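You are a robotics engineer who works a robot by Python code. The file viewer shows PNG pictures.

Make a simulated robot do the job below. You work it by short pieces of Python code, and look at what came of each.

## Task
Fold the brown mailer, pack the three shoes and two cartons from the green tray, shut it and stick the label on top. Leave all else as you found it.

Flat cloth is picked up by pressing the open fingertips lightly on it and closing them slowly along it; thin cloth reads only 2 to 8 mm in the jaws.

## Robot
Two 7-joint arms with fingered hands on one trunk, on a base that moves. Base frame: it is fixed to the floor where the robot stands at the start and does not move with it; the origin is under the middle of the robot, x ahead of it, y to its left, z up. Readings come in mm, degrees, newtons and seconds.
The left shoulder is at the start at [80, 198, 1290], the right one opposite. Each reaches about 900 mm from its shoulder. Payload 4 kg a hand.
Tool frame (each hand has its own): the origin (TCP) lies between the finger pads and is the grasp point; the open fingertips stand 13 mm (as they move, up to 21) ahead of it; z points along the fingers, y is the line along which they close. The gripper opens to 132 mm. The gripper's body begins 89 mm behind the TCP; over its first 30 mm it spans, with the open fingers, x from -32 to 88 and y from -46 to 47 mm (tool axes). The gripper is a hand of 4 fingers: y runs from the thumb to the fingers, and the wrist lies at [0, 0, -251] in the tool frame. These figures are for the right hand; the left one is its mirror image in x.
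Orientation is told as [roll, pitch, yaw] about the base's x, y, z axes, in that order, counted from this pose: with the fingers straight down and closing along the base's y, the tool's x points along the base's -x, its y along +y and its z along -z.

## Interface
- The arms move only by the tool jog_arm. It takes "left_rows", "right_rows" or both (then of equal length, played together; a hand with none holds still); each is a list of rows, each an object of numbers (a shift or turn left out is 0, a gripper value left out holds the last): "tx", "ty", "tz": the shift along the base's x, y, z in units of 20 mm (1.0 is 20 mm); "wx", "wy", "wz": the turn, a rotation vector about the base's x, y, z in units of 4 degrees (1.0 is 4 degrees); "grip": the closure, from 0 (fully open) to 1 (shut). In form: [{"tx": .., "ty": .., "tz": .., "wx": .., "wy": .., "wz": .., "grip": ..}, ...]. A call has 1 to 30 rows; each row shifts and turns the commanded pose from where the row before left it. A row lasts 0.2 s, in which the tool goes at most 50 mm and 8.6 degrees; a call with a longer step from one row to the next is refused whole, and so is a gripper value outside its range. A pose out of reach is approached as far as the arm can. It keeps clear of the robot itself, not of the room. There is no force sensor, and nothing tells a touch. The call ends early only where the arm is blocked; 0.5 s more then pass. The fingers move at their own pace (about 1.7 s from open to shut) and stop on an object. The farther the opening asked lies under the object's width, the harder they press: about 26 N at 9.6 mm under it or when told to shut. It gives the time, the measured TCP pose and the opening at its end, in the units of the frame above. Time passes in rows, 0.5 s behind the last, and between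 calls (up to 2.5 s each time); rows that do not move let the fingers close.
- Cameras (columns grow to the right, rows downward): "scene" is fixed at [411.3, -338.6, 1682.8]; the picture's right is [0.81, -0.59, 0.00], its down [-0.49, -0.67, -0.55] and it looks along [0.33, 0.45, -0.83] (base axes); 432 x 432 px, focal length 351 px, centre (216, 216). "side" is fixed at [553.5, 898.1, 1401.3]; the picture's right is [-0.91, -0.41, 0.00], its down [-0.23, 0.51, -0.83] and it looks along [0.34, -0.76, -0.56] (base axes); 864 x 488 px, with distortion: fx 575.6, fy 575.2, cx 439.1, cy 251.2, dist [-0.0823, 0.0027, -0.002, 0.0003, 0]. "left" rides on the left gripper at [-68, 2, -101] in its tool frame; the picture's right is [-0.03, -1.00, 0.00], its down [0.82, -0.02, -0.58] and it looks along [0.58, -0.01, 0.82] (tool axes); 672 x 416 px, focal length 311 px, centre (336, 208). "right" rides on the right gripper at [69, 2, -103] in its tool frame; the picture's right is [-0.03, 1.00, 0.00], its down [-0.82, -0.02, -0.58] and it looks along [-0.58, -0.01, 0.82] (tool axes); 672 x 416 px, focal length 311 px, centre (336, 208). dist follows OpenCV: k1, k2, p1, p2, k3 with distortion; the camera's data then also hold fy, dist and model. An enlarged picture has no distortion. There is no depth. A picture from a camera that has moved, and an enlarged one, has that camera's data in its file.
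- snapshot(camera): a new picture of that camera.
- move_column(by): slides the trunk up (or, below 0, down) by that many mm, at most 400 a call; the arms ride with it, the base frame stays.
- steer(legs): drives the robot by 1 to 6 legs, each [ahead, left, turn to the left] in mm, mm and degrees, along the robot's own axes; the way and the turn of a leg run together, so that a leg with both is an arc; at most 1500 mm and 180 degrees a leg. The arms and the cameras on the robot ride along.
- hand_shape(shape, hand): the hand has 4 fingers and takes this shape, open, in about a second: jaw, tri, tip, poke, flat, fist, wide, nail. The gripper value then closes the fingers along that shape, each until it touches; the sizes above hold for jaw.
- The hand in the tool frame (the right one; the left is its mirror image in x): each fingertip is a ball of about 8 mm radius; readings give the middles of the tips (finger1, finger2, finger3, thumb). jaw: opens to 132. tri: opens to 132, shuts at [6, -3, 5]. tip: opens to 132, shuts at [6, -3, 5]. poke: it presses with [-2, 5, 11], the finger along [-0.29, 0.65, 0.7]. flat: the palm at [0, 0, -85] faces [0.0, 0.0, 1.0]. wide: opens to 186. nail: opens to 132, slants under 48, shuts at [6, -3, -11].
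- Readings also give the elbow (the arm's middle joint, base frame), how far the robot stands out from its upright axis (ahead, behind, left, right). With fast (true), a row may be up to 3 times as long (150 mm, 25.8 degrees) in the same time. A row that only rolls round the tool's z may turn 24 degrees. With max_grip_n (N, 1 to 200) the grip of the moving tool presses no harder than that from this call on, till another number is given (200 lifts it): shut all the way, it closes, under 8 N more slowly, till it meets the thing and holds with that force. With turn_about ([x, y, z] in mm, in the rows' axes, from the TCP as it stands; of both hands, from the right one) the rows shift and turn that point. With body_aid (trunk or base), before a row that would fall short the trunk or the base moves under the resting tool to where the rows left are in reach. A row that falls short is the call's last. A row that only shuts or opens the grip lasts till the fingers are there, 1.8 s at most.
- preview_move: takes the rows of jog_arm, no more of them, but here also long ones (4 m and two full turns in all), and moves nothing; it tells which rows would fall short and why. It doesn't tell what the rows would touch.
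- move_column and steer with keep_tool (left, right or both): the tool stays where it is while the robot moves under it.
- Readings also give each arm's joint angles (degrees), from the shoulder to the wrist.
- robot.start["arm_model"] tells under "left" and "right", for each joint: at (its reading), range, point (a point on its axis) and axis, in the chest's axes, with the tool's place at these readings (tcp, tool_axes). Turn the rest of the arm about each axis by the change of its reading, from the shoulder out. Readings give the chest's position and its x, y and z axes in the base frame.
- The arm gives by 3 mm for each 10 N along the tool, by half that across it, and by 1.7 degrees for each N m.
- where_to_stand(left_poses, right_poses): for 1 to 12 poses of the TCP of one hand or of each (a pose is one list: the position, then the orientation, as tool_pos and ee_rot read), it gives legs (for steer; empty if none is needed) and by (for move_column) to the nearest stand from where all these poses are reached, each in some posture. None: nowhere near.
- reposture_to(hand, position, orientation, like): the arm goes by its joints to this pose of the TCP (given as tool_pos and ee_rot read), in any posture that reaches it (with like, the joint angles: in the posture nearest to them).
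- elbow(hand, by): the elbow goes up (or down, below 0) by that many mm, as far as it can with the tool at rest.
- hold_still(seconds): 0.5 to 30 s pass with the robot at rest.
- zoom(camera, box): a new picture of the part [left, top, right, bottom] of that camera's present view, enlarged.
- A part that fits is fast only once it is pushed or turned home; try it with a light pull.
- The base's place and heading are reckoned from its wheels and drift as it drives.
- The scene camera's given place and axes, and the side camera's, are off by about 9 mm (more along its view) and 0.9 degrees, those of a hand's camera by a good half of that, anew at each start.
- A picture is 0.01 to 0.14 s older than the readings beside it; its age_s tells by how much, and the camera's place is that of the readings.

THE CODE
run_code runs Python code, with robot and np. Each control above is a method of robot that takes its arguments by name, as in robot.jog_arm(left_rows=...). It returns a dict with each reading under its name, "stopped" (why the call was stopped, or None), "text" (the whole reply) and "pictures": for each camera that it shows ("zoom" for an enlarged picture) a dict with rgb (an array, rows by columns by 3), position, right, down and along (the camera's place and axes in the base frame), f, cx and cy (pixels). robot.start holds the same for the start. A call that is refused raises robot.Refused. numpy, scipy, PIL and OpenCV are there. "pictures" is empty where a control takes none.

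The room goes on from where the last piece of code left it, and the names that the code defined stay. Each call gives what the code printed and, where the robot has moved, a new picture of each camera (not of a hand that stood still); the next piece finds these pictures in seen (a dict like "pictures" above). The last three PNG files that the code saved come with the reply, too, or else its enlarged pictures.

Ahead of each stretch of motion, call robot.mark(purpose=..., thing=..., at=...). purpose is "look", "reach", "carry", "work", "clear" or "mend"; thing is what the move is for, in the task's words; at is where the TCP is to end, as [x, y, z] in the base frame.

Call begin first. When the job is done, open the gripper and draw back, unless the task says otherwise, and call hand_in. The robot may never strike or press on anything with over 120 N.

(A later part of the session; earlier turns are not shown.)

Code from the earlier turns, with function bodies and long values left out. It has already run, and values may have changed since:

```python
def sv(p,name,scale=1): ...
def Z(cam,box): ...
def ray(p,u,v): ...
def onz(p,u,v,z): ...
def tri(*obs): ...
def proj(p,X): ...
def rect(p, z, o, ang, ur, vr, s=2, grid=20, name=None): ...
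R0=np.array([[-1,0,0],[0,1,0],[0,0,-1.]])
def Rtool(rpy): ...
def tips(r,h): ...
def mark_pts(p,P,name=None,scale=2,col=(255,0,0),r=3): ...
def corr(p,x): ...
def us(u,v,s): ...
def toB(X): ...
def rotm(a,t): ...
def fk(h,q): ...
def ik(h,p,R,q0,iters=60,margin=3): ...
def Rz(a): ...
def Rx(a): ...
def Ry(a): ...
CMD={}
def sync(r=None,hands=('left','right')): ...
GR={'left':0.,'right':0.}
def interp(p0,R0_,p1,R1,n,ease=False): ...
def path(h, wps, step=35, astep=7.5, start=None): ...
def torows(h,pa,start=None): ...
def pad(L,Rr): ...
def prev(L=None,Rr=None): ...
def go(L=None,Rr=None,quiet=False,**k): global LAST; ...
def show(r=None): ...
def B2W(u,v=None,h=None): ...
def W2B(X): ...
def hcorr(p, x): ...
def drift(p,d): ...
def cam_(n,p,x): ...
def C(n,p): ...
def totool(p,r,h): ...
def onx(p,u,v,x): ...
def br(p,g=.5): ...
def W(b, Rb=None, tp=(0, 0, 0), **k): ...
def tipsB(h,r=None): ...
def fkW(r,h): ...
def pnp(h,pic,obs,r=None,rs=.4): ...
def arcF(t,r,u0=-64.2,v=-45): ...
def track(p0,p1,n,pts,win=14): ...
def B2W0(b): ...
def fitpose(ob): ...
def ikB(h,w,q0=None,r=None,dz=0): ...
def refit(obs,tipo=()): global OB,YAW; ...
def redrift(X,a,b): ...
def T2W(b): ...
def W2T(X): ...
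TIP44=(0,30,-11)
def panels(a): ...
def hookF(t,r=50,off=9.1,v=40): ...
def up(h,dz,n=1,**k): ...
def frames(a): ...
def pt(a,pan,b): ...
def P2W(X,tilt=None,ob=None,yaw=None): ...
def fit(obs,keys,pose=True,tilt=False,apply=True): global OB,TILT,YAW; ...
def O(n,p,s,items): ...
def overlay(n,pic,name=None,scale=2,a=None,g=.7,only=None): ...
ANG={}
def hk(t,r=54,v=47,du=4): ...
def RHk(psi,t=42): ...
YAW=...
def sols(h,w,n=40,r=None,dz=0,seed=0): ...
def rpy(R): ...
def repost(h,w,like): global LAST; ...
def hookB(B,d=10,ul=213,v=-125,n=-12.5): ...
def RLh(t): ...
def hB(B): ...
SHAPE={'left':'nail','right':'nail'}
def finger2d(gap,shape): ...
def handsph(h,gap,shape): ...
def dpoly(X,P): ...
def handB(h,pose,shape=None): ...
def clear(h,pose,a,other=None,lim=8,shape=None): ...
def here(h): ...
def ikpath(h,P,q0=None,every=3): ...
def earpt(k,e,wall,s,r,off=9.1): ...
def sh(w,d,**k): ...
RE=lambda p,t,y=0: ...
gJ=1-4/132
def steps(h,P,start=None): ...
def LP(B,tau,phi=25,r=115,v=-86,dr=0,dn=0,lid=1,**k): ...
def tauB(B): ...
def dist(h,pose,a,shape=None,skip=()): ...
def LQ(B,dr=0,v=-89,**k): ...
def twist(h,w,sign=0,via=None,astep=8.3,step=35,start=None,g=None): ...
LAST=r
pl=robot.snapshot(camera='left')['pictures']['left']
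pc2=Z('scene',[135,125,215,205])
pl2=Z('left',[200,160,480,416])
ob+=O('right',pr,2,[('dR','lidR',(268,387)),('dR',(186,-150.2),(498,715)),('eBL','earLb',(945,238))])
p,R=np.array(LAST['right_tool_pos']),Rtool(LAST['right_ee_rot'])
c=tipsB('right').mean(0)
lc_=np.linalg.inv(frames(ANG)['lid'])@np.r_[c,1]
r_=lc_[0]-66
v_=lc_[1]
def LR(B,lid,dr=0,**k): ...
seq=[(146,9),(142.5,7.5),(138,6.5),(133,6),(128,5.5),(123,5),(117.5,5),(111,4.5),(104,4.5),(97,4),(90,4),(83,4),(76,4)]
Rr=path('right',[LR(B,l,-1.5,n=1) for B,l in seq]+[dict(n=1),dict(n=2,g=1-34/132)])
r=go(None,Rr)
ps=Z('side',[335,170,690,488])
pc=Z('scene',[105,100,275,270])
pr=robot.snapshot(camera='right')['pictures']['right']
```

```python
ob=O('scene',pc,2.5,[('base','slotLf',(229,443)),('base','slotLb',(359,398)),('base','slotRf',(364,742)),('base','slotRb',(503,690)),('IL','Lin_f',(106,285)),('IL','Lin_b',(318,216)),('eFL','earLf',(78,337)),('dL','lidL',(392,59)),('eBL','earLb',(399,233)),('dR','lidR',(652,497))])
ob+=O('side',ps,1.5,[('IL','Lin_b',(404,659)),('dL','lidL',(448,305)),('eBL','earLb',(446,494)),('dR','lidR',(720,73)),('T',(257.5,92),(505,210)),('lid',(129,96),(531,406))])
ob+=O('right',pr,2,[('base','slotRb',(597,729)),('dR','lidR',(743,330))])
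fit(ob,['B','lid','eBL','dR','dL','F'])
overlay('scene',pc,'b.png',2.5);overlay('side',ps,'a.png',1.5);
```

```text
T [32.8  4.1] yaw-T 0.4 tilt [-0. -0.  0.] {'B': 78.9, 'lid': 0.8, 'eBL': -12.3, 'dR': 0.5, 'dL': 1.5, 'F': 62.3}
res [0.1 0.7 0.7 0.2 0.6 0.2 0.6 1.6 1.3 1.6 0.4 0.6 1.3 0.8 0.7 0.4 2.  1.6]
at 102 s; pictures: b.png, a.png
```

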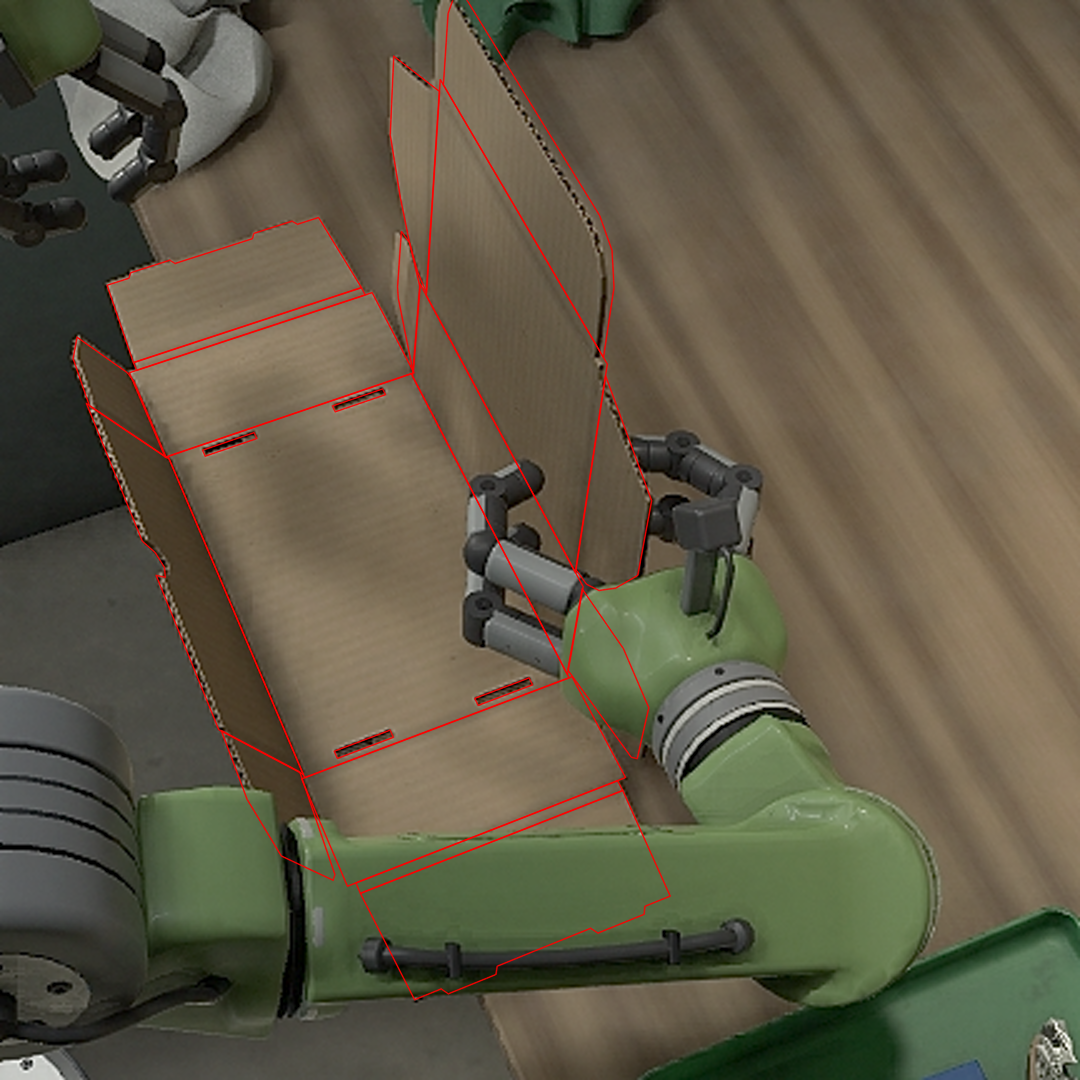

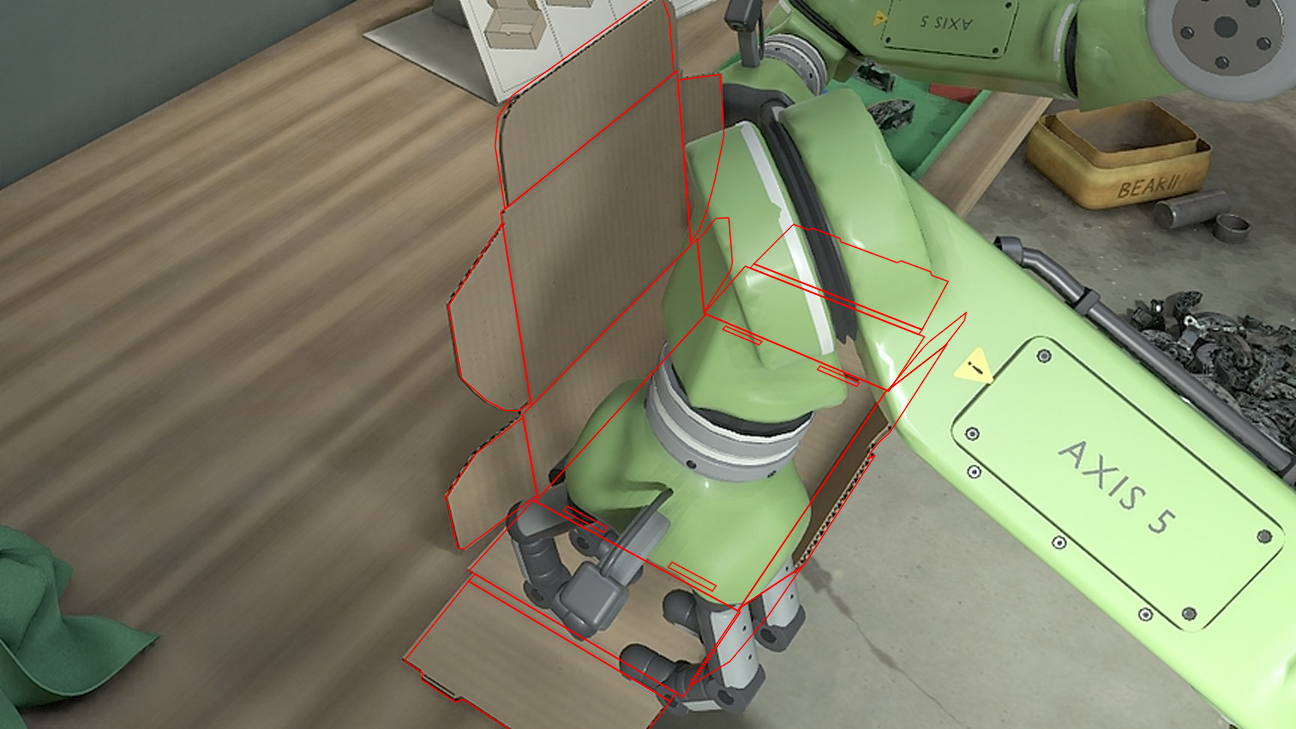

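```python
ANG.update(eBR=-12)
def RL_(p,t,y=0): return Rz(-y)@Ry(-p)@Rx(-t)@Rz(180)   # mirror of RE for the left hand
def pv(h,wps,start=None):
    P=path(h,wps,step=60,astep=15,start=start);P=[P[i] for i in np.unique(np.round(np.linspace(0,len(P)-1,min(30,len(P)))).astype(int))]
    r=robot.preview_move(**{h+'_rows':torows(h,P)});return r['text'].split('\n')[0][:330]
for p_ in(45,55,65):
    print('push',p_,pv('left',[W((-100,120,80),Ry(-30)@Rz(90)),W((-110,50,40),Ry(-p_)@Rz(90))]))
for p_,t_ in((50,0),(60,0),(70,0),(60,20),(70,20),(70,35),(75,50)):
    w=W((-52,215,-12),RL_(p_,t_),(18,-8,5));print('hook',p_,t_,sols('left',w,20),pv('left',[W((-60,215,60),RL_(20,t_)),w]))
for p_ in(25,35):
    w=W((-55,205,-14),Ry(-p_)@Rz(90),TIP44);print('nail hook',p_,sols('left',w,20),pv('left',[w]))
```

```text
push 45 every row is in reach
push 55 every row is in reach
push 65 every row is in reach
hook 50 0 [[13, -31, -6, 129, 28, -51, -96]] left hand would fall short: row 8, 9 (row 8: the arm would meet the robot's body; short by 5.0 mm and 2.0 degrees; the last pose is in reach with the trunk moved by -250.0 mm; with body_aid the robot looks for a place from which the rows are in reach)
hook 60 0 [[15, -32, -9, 125, 38, -32, -117], [16, -63, 47, 91, -144, 24, 36]] left hand would fall short: row 9, 10 (row 9: the arm would meet the robot's body; short by 29.0 mm and 14.0 degrees; the last pose is in reach with the trunk moved by -350.0 mm; with body_aid the robot looks for a place from which the rows are in reach)
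hook 70 0 [[18, -33, -8, 116, 77, -20, -162], [18, -63, 50, 79, 106, -20, 168], [18, -63, 50, 79, -84, 20, -22], [18, -42, 9, 107, -110, 20, 5]] left hand would fall short: row 9, 10, 11 (row 9: the arm would meet the robot's body; short by 17.0 mm and 9.0 degrees; the last pose is in reach with the trunk moved by -550.0 mm; with body_aid the robot looks for a place from which the rows are in reach)
hook 60 20 [[43, -32, 8, 109, 84, -79, -139], [43, -57, 57, 76, -135, 73, -11]] left hand would fall short: row 9, 10 (row 9: the arm would meet the robot's body; short by 6.0 mm and 3.0 degrees; the last pose is in reach with the trunk moved by 50.0 mm; with body_aid the robot looks for a place from which the rows are in reach)
hook 70 20 [[46, -26, -4, 108, 96, -77, -155], [46, -60, 65, 60, -119, 73, -32]] left hand would fall short: row 10, 11 (row 10: the arm would meet the robot's body; short by 19.0 mm and 11.0 degrees; the last pose is in reach with the trunk moved by 50.0 mm; with body_aid the robot looks for a place from which the rows are in reach)
hook 70 35 [[52, -13, -8, 101, 107, -104, -144], [52, -46, 65, 47, -134, 99, -41]] every row is in reach
hook 75 50 [[52, 3, -15, 88, 121, -124, -141], [52, -27, 61, 26, -145, 119, -60]] every row is in reach
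nail hook 25 [[6, -29, 37, 101, 34, -100, -155], [6, -24, 28, 107, 151, 103, -38]] every row is in reach
nail hook 35 [[8, -36, 35, 105, 28, -82, -164], [8, -30, 24, 113, 160, 85, -32]] every row is in reach
at 102 s; pictures: scene, side
```

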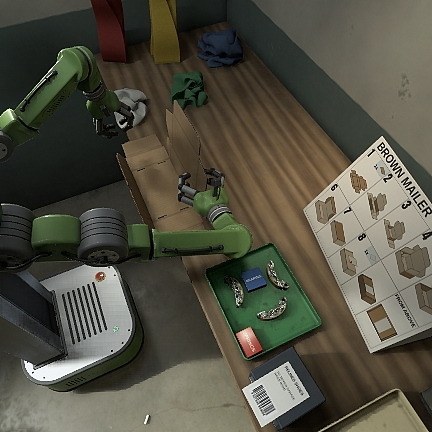

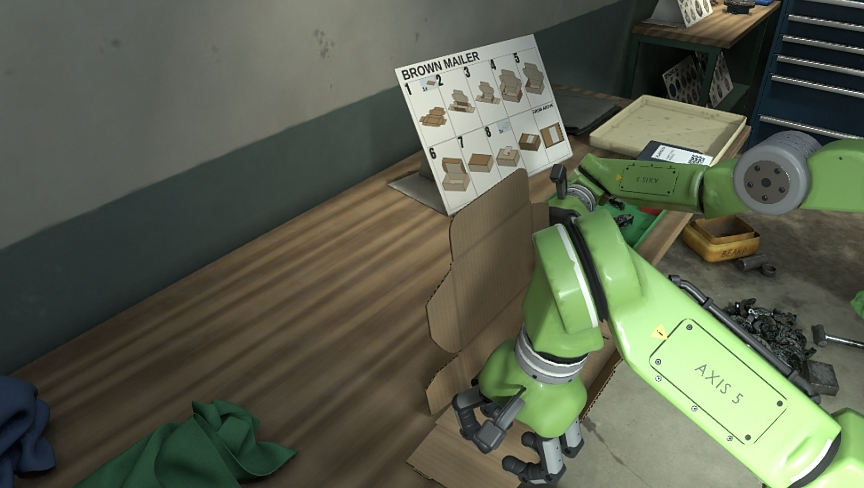

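```python
def chk(L,Rr,angs=None,lim=8,skip=()):
    L,Rr=pad(L,Rr);n=len(L or Rr)
    for i in range(n):
        a=dict(ANG,**(angs[min(i,len(angs)-1)] if angs else {}));l=L[i] if L else here('left');r=Rr[i] if Rr else here('right');o=[]
        if L:o+=['L '+c for c in clear('left',l,a,r,lim)]
        if Rr:o+=['R '+c for c in clear('right',r,a,None if L else l,lim)]
        o=[c for c in o if not any(s in c for s in skip)]
        if o:print(i,o)
def cont(h,P,wps,**k):
    g=GR[h];GR[h]=P[-1][2] if P else g;Q=path(h,wps,start=P[-1][:2] if P else None,**k);GR[h]=g;return P+Q
def hold(P,n): return P+[P[-1]]*n
R1=path('right',[dict(p=CMD['right'][0]+Rz(YAW)@[0,-78,4],n=3)])
R1+=twist('right',W((20,-12,75),np.eye(3),g=.9),via=B2W((10,-135,120)),start=R1[-1][:2],g=R1[-1][2])
R1=cont('right',R1,[W((22,-10,16),np.eye(3),n=2),W((22,-10,-7),np.eye(3),n=2)])
SHAPE['left']='jaw';gl=GR['left'];GR['left']=0
FARB=(0,-10,5)
def FP(F,r=51,off=9.1,p=45,v=55,**k): return W(hookF(F,r,off,v),Ry(-p)@Rz(90),FARB,**k)
L1=path('left',[W((-62,190,98),RLh(16),g=.35,n=4),W((-85,120,100),RLh(28),g=.8,n=5),W((-122,62,78),RLh(42),FARB,g=gJ,n=5),FP(62,off=20,n=3)])
L1=[(CMD['left'][0],CMD['left'][1],0)]*(len(R1)-len(L1))+L1
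steps('left',L1);steps('right',R1);chk(L1,R1)
Fs=[62,74,86,98,110,121,131,140,147]
L2=cont('left',L1,[FP(F,p=float(np.interp(F,[62,110,147],[45,45,38])),n=1) for F in Fs])[len(L1):]
chk(L2,[R1[-1]]*len(L2),[dict(F=F) for F in Fs],skip=('base:ball','TABLE:ball'))
print(ikpath('right',R1,every=6));print(ikpath('left',L1+L2,every=6))
prev(L1+L2,R1);GR['left']=gl;SHAPE['left']='nail'
```

```text
left 23 rows, max step 16 mm (row 16), 2.8 deg (row 18)
right 23 rows, max step 30 mm (row 20), 8.1 deg (row 15)
21 ['R base:ball+c 5', 'R lid:box 6', 'R TABLE:ball+c 8']
22 ['R base:ball+c -6', 'R lid:box 4', 'R TABLE:ball+c -4']
0 ['L F:ball-c -0', 'R lid:box 4']
1 ['L F:ball-c -0', 'R lid:box 4']
2 ['L F:ball-c -0', 'R lid:box 4']
3 ['L F:ball-c -0', 'L HAND:pip-o/cam 22', 'R lid:box 4']
4 ['L F:ball-c 0', 'L HAND:pip-o/cam 15', 'R lid:box 4']
5 ['L F:ball-c -0', 'L HAND:pip-o/cam 10', 'R lid:box 4']
6 ['L F:ball-c 0', 'L HAND:pip-o/cam 8', 'R lid:box 4']
7 ['L F:ball-c -0', 'L HAND:pip-o/cam 8', 'R lid:box 4']
8 ['L F:ball+c -2', 'L HAND:prox-o/cam 7', 'R F:pip+c 7', 'R lid:box 4']
[(0, [15, 24, 36, 12, 127, -131, 38], 0.0), (6, [20, 0, 65, 28, 118, -143, 34], 0.0), (12, [3, -15, 71, 57, 94, -147, 17], 0.0), (18, [-26, 7, 50, 58, 63, -152, 0], 0.0), (22, [-26, 11, 31, 63, 49, -133, -14], 0.2)]
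[(0, [7, -39, 73, 86, 54, -138, -135], 0.0), (6, [6, -40, 73, 88, 54, -137, -135], 0.2), (12, [-6, -49, 64, 107, 40, -122, -132], 0.0), (18, [-39, -57, 45, 123, 5, -95, -114], 0.1), (24, [-43, -51, 38, 116, -7, -83, -111], 0.0), (30, [-31, -41, 43, 107, 6, -88, -124], 0.0), (31, [-30, -39, 43, 105, 8, -89, -125], 0.2)]
every row is in reach
left fingertips at the last pose, as now bent (base frame): [[631.0, 402.0, 855.0], [623.0, 367.0, 855.0], [647.0, 362.0, 872.0], [653.0, 397.0, 873.0]]
right fingertips at the last pose, as now bent (base frame): [[678.0, 331.0, 824.0], [714.0, 324.0, 824.0], [703.0, 275.0, 823.0], [668.0, 282.0, 823.0]]
at 102 s; pictures: scene, side
```

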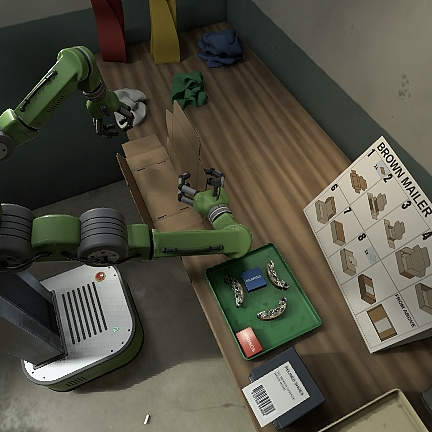

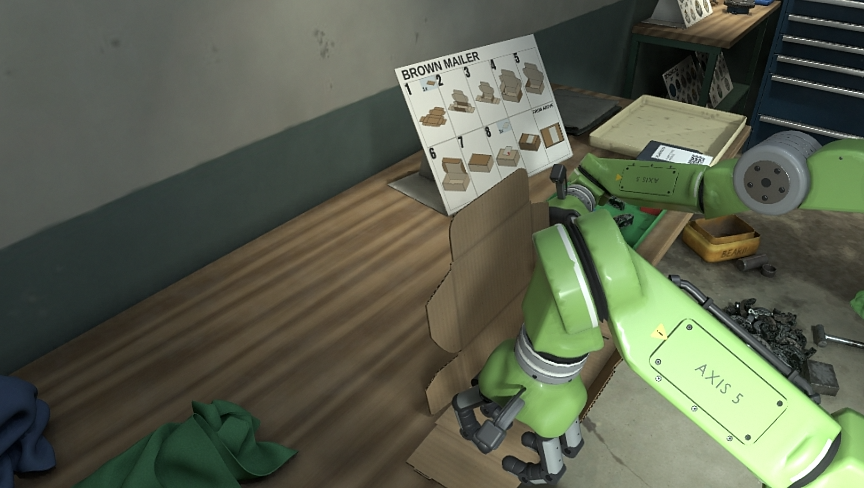

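```python
robot.mark(purpose='reach',thing='floor and front wall of the brown mailer',at=R1[-1][0].tolist())
r=robot.hand_shape(shape='jaw',hand='left');LAST=r;GR['left']=0;SHAPE['left']='jaw'
L1=path('left',[dict(n=2),W((-52,185,98),RLh(14),g=.3,n=4),W((-72,115,100),RLh(22),g=.7,n=6),W((-120,62,80),RLh(33),FARB,g=gJ,n=7),FP(62,off=19,p=36,v=58,n=4)])
assert len(L1)==len(R1)
Fs=[64,75,87,99,110,121,131,140,148]
L2=cont('left',L1,[FP(F,p=float(np.interp(F,[62,100,147],[36,42,38])),v=58,n=1) for F in Fs])[len(L1):]
chk(L1,R1,skip=('base:ball','TABLE:ball','lid:box'))
r=prev(L1+L2,R1);assert 'every row is in reach' in r['text']
r=go(L1,R1)
if not r['stopped']:
    robot.mark(purpose='work',thing='front wall of the brown mailer',at=L2[-1][0].tolist())
    r=go(L2,None);ANG.update(F=146)
ps=Z('side',[335,200,700,488]); overlay('side',ps,'a.png',1.5)
pc=Z('scene',[105,100,275,270]); overlay('scene',pc,'b.png',2.5)
pl=robot.snapshot(camera='left')['pictures']['left'];overlay('left',pl,'c.png',2)
```

```text
every row is in reach
left fingertips at the last pose, as now bent (base frame): [[597.0, 413.0, 805.0], [590.0, 378.0, 805.0], [702.0, 353.0, 896.0], [711.0, 388.0, 897.0]]
right fingertips at the last pose, as now bent (base frame): [[678.0, 331.0, 824.0], [714.0, 324.0, 824.0], [703.0, 275.0, 823.0], [668.0, 282.0, 823.0]]
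left B [-119.9   58.3   35.6] err [-2.1  0.8  0.2] aerr 0.5 gap 4.5 q [-41, -54, 45, 114, 4, -91, -112]
right B [19.3 -9.1 -0.7] err [-2.4  1.5  6.3] aerr 0.8 gap 13.3 q [-26, 7, 39, 58, 48, -130, -16]
t 107.7 chest z 1288.1
left B [-43.4  57.6  41. ] err [-4.9  0.6  7.3] aerr 0.8 gap 3.0 q [-29, -42, 46, 104, 7, -87, -126]
right B [20.1 -9.2  0.9] err [-1.6  1.2  7.9] aerr 0.7 gap 13.3 q [-26, 7, 39, 58, 48, -130, -17]
t 109.9 chest z 1287.7
at 110 s; pictures: scene, right, left, side, a.png, b.png, c.png
```

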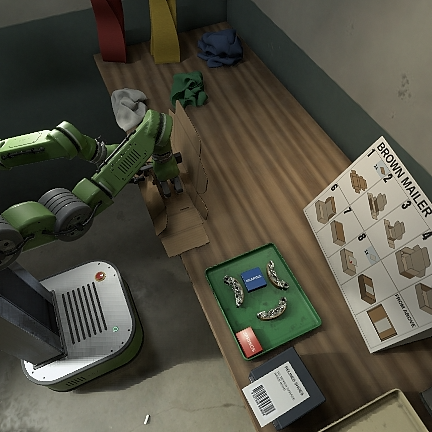

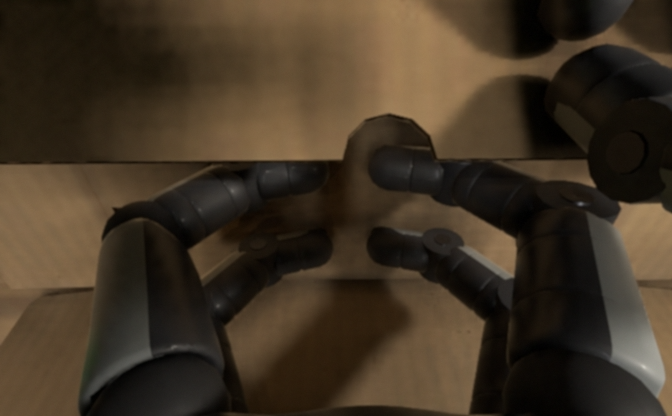

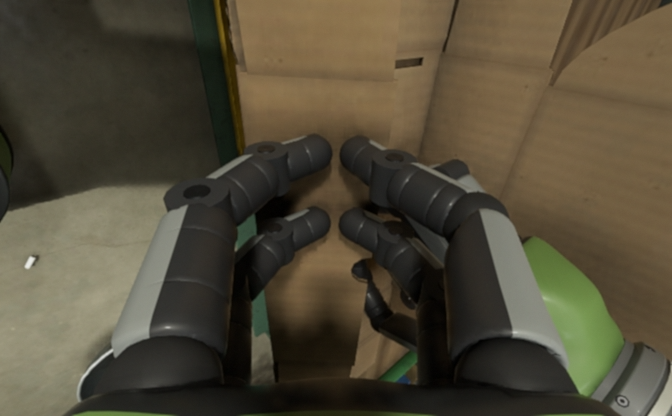

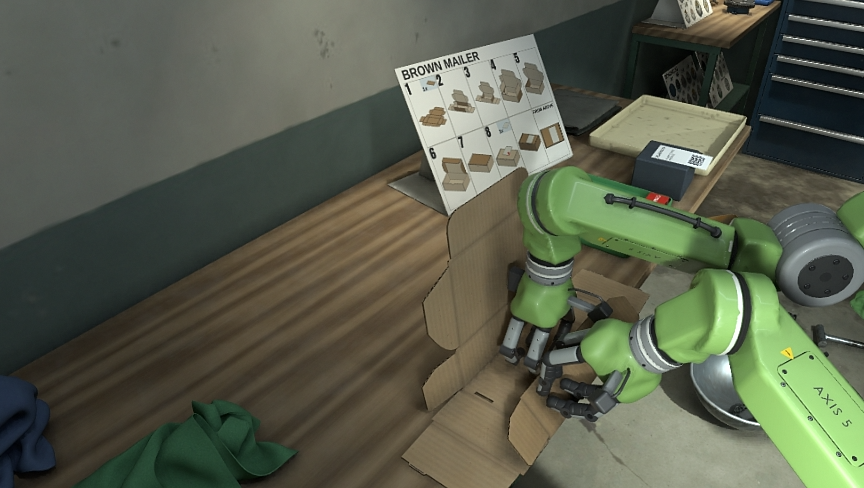

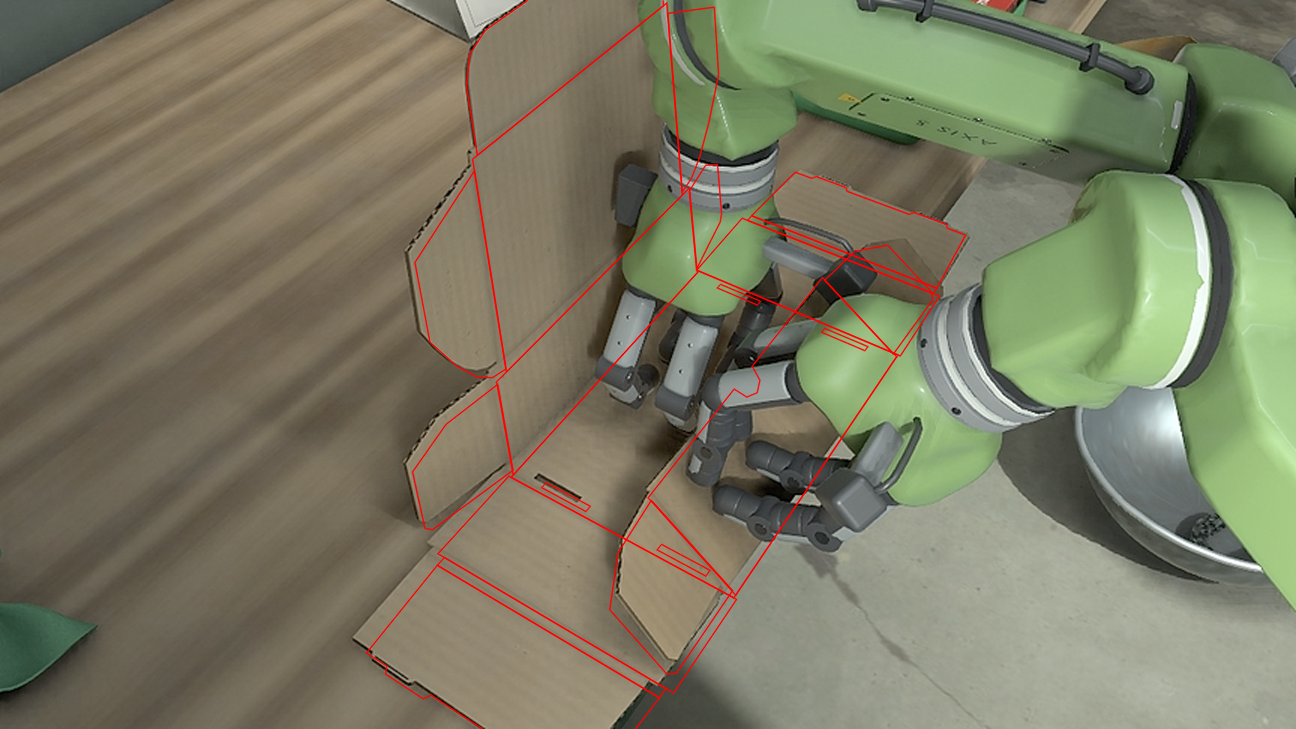

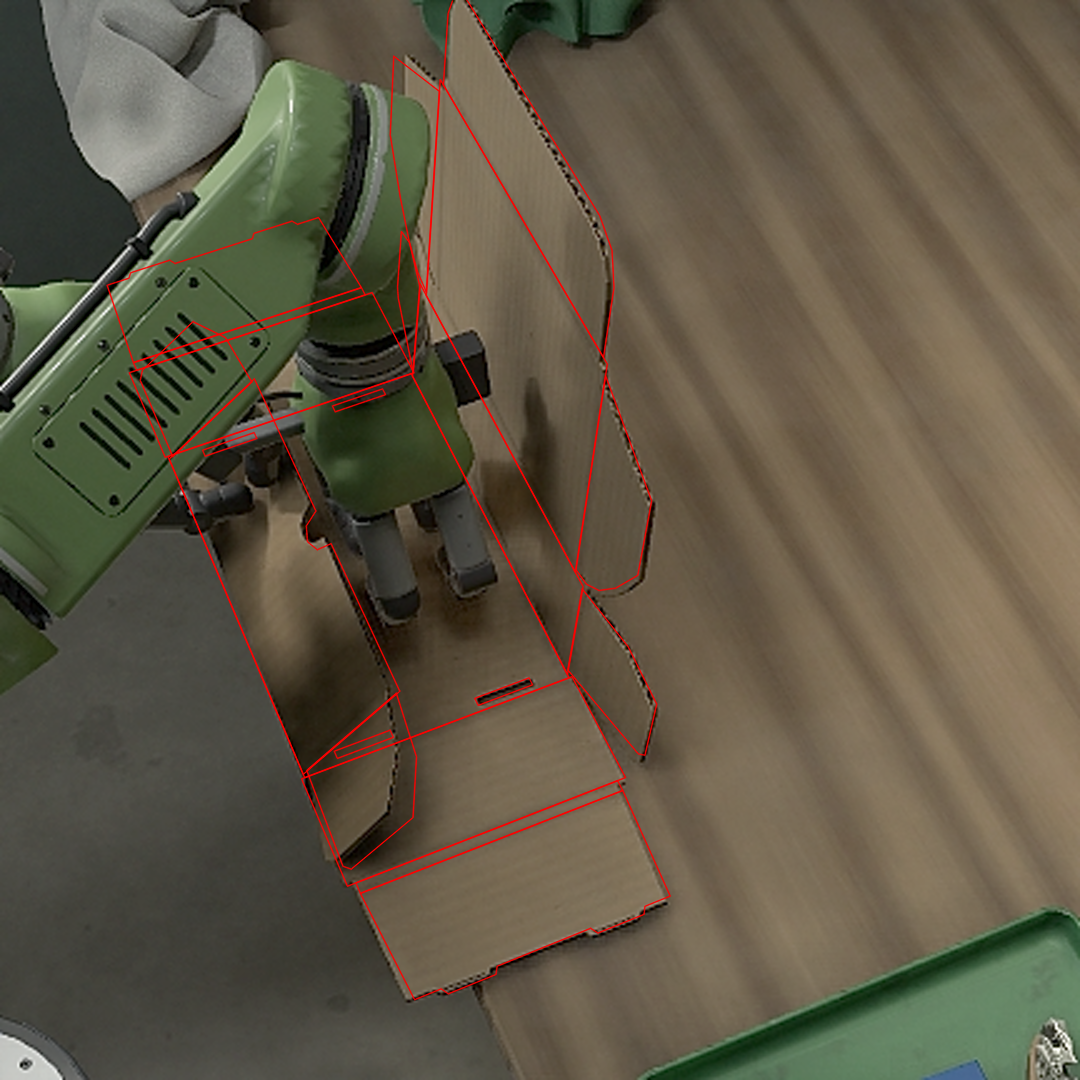

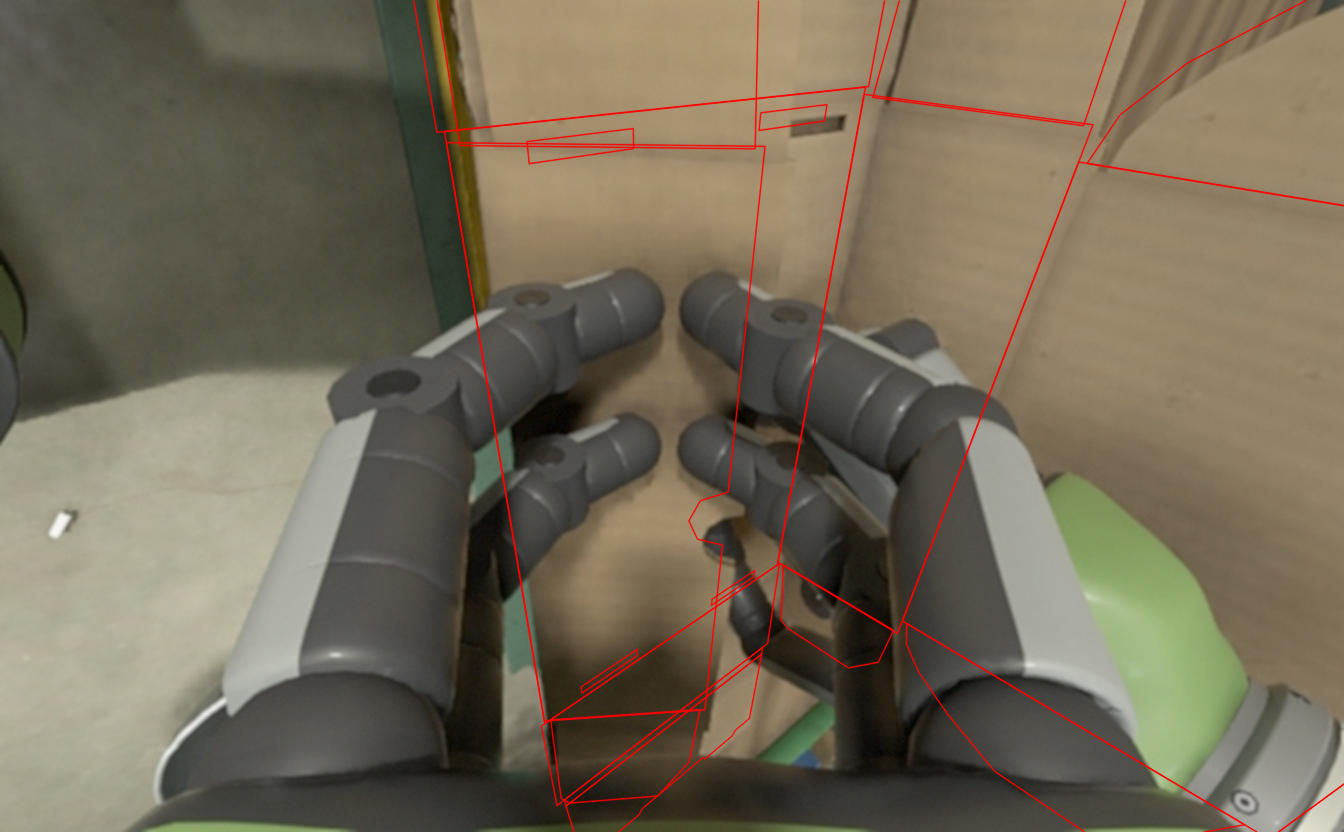

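```python
pr=robot.snapshot(camera='right')['pictures']['right']
ob=O('scene',pc,2.5,[('base','slotRb',(506,692)),('IR','Rin_f',(410,1000)),('IR','Rin_b',(668,902)),('dL','lidL',(406,56)),('dR','lidR',(653,501)),('eBR','earRb',(656,711)),('eFR','earRf',(390,809)),('F',(-129,-105),(389,686))])
ob+=O('side',ps,1.5,[('IL','Lin_b',(353,638)),('dL','lidL',(407,249)),('eBL','earLb',(405,459)),('base','slotLb',(558,487)),('eFL','earLf',(616,590)),('F',(-129,105),(647,495)),('IR','Rin_f',(967,235)),('eFR','earRf',(906,239))])
ob+=O('left',pl,2,[('base','slotLb',(818,125)),('F',(-129,105),(795,158))])
fit(ob,['F','B','eFL','eFR','eBL','eBR'])
overlay('side',ps,'a.png',1.5);print(tipsB('left'),LAST['left_fingertips'])
```

```text
T [37.   2.9] yaw-T -1.0 tilt [ 0. -0.  0.] {'F': 137.7, 'B': 79.2, 'eFL': -9.8, 'eFR': -11.5, 'eBL': -12.4, 'eBR': -11.0}
res [1.  0.2 0.4 1.4 2.4 0.2 1.2 0.5 0.5 1.6 0.8 0.7 1.4 4.9 0.5 1.2 2.9 0.5]
[[-53.9  75.7  30.4]
 [-53.6  39.2  31.3]
 [-37.7  40.2  43.3]
 [-40.2  75.8  42.8]] [[-18.2, 10.0, 5.4], [18.3, 10.0, 4.5], [17.7, -9.9, 5.1], [-18.0, -8.4, 4.3]]
at 110 s; pictures: a.png
```

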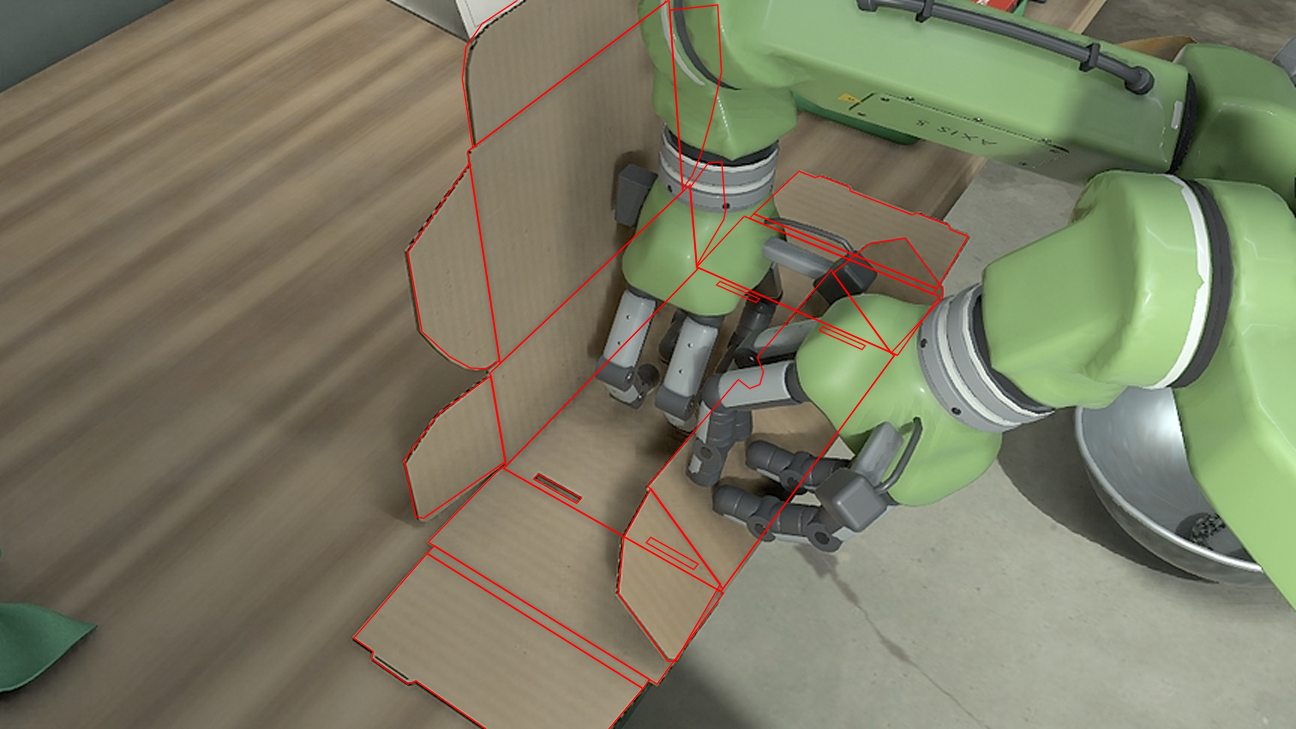

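```python
def EP(k,e,wall,s=36,r=49,off=9.1,t=25,p=0,**kw):
    # closed jaw, closing along u; the inner fingertip pair pushes the ear's outer face
    sg=1 if k[2]=='L' else -1;su=1 if k[1]=='B' else -1
    Rb=Ry(-p)@Rx(-sg*t)@Rz(90);Rt=Rb@R0;Fm=frames({k[1]:wall,k:e})[k];nrm=-Fm[:3,2]
    tp=np.array([18*sg,su*10*np.clip((90-e)/25,-1,1),5.]);lead=max((Rt@(tp-np.array([18*sg,y,5.])))@nrm for y in(-10,10))
    return W(earpt(k,e,wall,s,r,off+lead),Rb,tp,**kw)
Fs=[128,114,100,86,74,66]
L0=path('left',[FP(F,r=47,p=38,v=58,n=1) for F in Fs])
L1=cont('left',L0,[W((-117,82,44),Ry(-33)@Rx(-4)@Rz(90),FARB,n=1),W((-124,150,42),Ry(-20)@Rx(-16)@Rz(90),FARB,n=3),EP('eFL',-11,72,38,50,17,22,14,n=2)])
EF=[5,23,41,59,77,95,112,126]
L2=cont('left',L1,[EP('eFL',e,73,np.interp(e,[0,126],[37,27]),49,9.1,22,np.interp(e,[0,90],[14,0]),n=1) for e in EF]+[EP('eFL',e,72,30,50,9.1,22,n=1) for e in(100,72)])
L3=cont('left',L2,[W((-8,158,46),Rx(-23)@Rz(90),(18,0,5),n=1),W((70,186,44),Rx(-25)@Rz(90),(18,0,5),n=3),W((110,180,41),Rx(-25)@Rz(90),(18,0,5),n=2),EP('eBL',-12,79,38,51,15,25,n=1)])
EB=[5,23,41,59,77,95,112,126]
L4=cont('left',L3,[EP('eBL',e,80,np.interp(e,[0,126],[37,28]),49,9.1,25,n=1) for e in EB]+[EP('eBL',e,79,30,50,9.1,25,n=1) for e in(100,72)])
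an=[dict(F=max(F,72)) for F in Fs]+[dict(F=72)]*6+[dict(F=73,eFL=e) for e in EF+[100,72]]+[dict(F=72,eFL=57)]*7+[dict(F=72,eFL=57,B=80,eBL=e) for e in EB+[100,72]]
steps('left',L4);chk(L4,None,an,lim=7)
for i,q in enumerate(L4):print(i,W2B(q[0]),end='; ')
print(ikpath('left',L4,every=5));prev(L4,None);
```

```text
left 39 rows, max step 43 mm (row 22), 6.4 deg (row 6)
0 ['L F:ball-c -0', 'L HAND:pip-o/cam 11']
1 ['L F:ball-c 0', 'L HAND:pip-o/cam 12']
2 ['L F:ball-c -0', 'L HAND:pip-o/cam 17']
3 ['L F:ball-c -0']
4 ['L F:ball-c -0']
5 ['L F:ball-c 5']
12 ['L eFL:dist-o -1']
13 ['L eFL:ball-o -0']
14 ['L eFL:ball-o -0']
15 ['L eFL:ball-o -0']
16 ['L eFL:ball-o -0']
17 ['L eFL:ball+o -0']
18 ['L eFL:ball+o 0']
19 ['L eFL:ball+o -0', 'L HAND:ball-o/pip+c 19']
20 ['L eFL:ball+o -0']
21 ['L eFL:ball-o 0']
28 ['L eBL:dist+o 2']
29 ['L eBL:dist+o -2']
30 ['L eBL:dist+o -0']
31 ['L eBL:ball+o -0']
32 ['L eBL:ball+o -0']
33 ['L eBL:ball+o -0']
34 ['L eBL:ball-o -0']
35 ['L eFL:pip+c 4', 'L eBL:ball-o 0']
36 ['L eFL:pip+c 2', 'L eBL:ball-o -0', 'L HAND:ball-o/pip+o 18']
37 ['L eBL:ball-o -0']
38 ['L eBL:ball+o 0']
0 [-55.2  58.   41.5]; 1 [-66.2  58.   45.5]; 2 [-77.8  58.   46.7]; 3 [-89.3  58.   45.1]; 4 [-98.7  58.   41.6]; 5 [-104.4   58.    38.1]; 6 [-128.1   82.3   42.7]; 7 [-130.4  105.4   42.9]; 8 [-132.7  128.4   43. ]; 9 [-135.   151.4   43.1]; 10 [-123.5  160.1   33.9]; 11 [-111.9  168.9   24.7]; 12 [-90.5 172.7  30.4]; 13 [-75.4 171.7  34. ]; 14 [-61.3 166.   37.3]; 15 [-49.6 156.1  40. ]; 16 [-36.7 144.   41.6]; 17 [-25.1 128.5  41.7]; 18 [-18.6 113.5  40.2]; 19 [-20.9 101.6  38. ]; 20 [-22.8 124.3  43.3]; 21 [-40.2 148.   41.3]; 22 [ -8.  176.5  43.6]; 23 [ 18.  185.8  42.7]; 24 [ 44.  195.1  41.8]; 25 [ 70.  204.4  40.9]; 26 [ 90.  201.4  39.4]; 27 [110.  198.4  37.9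]; 28 [108.1 169.7  30.5]; 29 [ 87.1 172.5  33.3]; 30 [ 71.5 171.6  34.7]; 31 [ 57.  165.9  36. ]; 32 [ 44.9 156.   36.8]; 33 [ 31.9 143.9  36.9]; 34 [ 20.3 128.4  36.4]; 35 [ 14.  113.4  35.1]; 36 [ 16.6 101.5  33.4]; 37 [ 17.7 124.2  37.2]; 38 [ 35.3 147.8  36. ]; [(0, [-29, -43, 46, 105, 9, -88, -127], 0.1), (5, [-36, -51, 45, 112, 4, -87, -120], 0.1), (10, [17, -51, 61, 98, 65, -120, -156], 0.0), (15, [12, -29, 70, 66, 74, -135, -137], 0.0), (20, [6, -20, 70, 56, 74, -137, -130], 0.0), (25, [15, 12, 50, 36, 74, -133, -143], 0.0), (30, [11, 10, 50, 38, 72, -130, -141], 0.0), (35, [6, -10, 63, 50, 74, -132, -133], 0.0), (38, [10, -2, 59, 45, 74, -133, -136], 0.0)]
every row is in reach
left fingertips at the last pose, as now bent (base frame): [[739.0, 468.0, 845.0], [732.0, 436.0, 860.0], [751.0, 431.0, 860.0], [758.0, 463.0, 845.0]]
at 110 s; pictures: scene, side
```

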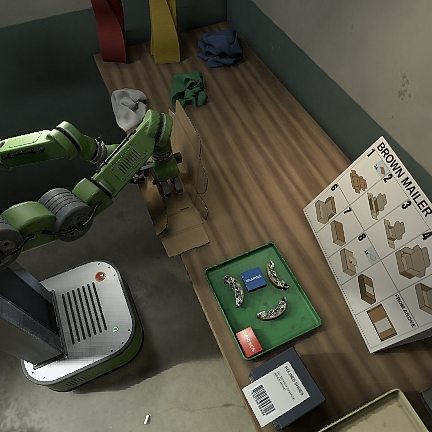

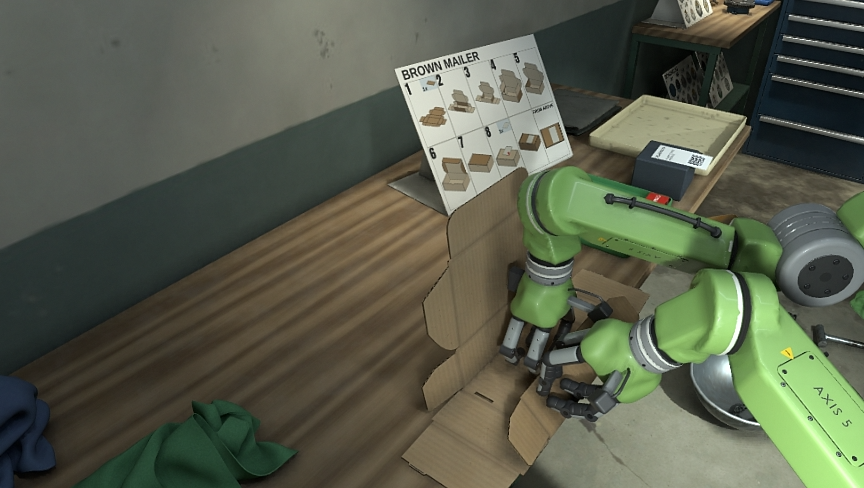

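```python
cl_=C('left',pl);Rl=Rtool(LAST['left_ee_rot']);p_l=np.array(LAST['left_tool_pos'])
for nm,uv in(('dip',(533,298)),('pip',(393,382)),('dip2',(790,316))):
    d=Rl.T@(lambda v:v/np.linalg.norm(v))(cl_['along']+cl_['right']*(us(*uv,2)[0]-cl_['cx'])/cl_['f']+cl_['down']*(us(*uv,2)[1]-cl_['cy'])/cl_['f']);o=Rl.T@(cl_['position']-p_l);print(nm,o+d*(-28-o[0])/d[0])
L1=cont('left',L0,[W((-116,80,44),Ry(-31)@Rx(-4)@Rz(90),FARB,n=1),W((-121,150,42),Ry(-14)@Rx(-16)@Rz(90),FARB,n=5),EP('eFL',-11,72,38,50,20,22,12,n=2)])
L2=cont('left',L1,[EP('eFL',e,73,np.interp(e,[0,126],[37,27]),49,9.1,22,np.interp(e,[0,90],[12,0]),n=1) for e in EF]+[EP('eFL',e,72,30,50,9.1,22,n=1) for e in(100,72)]+[W((-8,158,46),Rx(-23)@Rz(90),(18,0,5),n=2),W((30,176,45),Rx(-24)@Rz(90),(18,0,5),n=2)])
assert steps('left',L2)
r=prev(L2,None);assert 'every row is in reach' in r['text']
robot.mark(purpose='work',thing='front left ear of the brown mailer',at=L2[-1][0].tolist())
r=go(L2,None);ANG.update(F=70,eFL=57,eFR=-8)
ps=Z('side',[335,200,700,488]); overlay('side',ps,'a.png',1.5)
pc=Z('scene',[105,100,275,270]); overlay('scene',pc,'b.png',2.5)
pl=robot.snapshot(camera='left')['pictures']['left'];overlay('left',pl,'c.png',2)
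```

```text
dip [-28.   22.6 -11.3]
pip [-28.   36.7 -39.9]
dip2 [-28. -22. -16.]
left 28 rows, max step 32 mm (row 6), 8.1 deg (row 6)
every row is in reach
left fingertips at the last pose, as now bent (base frame): [[745.0, 515.0, 851.0], [737.0, 483.0, 866.0], [757.0, 478.0, 866.0], [764.0, 510.0, 851.0]]
STOPPED stopped in row 12 (left hand): the arm was blocked (arm near the robot's body); the commanded pose is now the measured one
time: 113.4
left_tool_pos: [579.0, 473.7, 863.7]
left_ee_rot: [-20.2, 11.8, 72.4]
left_finger_gap: 4.2
left_shape: jaw
left_fingertips: [[-18.2, 10.0, 5.4], [18.3, 10.0, 4.5], [17.7, -9.9, 5.1], [-18.8, -10.3, 5.3]]
left_joint angles: [4.0, -54.0, 53.4, 112.0, 51.6, -113.5, -147.0]
left_elbow: [214.3, 588.4, 1019.4]
right_tool_pos: [692.0, 305.8, 821.4]
right_ee_rot: [0.3, -0.1, -12.0]
right_finger_gap: 13.9
right_shape: nail
right_fingertips: [[17.8, 15.5, -10.2], [-18.1, 14.9, -11.2], [-18.3, -15.6, -11.7], [17.8, -14.9, -10.7]]
right_joint angles: [-26.4, 6.3, 42.0, 55.8, 47.8, -130.8, -16.2]
right_elbow: [394.3, 229.2, 1030.7]
left joints allow a turn about the tool's z of: [30.0, -320.0]
trunk travel left (down, up): [-694.0, 146.0]
robot x, y, heading: [197.3, 396.1, -12.1]
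stands out: [559.0, 275.0, 277.0, 288.0]
chest position: [197.6, 396.9, 1284.7]
chest axes: [[0.9776, -0.2105, -0.0007], [0.2105, 0.9776, -0.0005], [0.0008, 0.0004, 1.0]]
stopped in row 12 (left hand): the arm was blocked (arm near the robot's body); the commanded pose is now the measured one
at 113 s; pictures: scene, left, side, a.png, b.png, c.png
```

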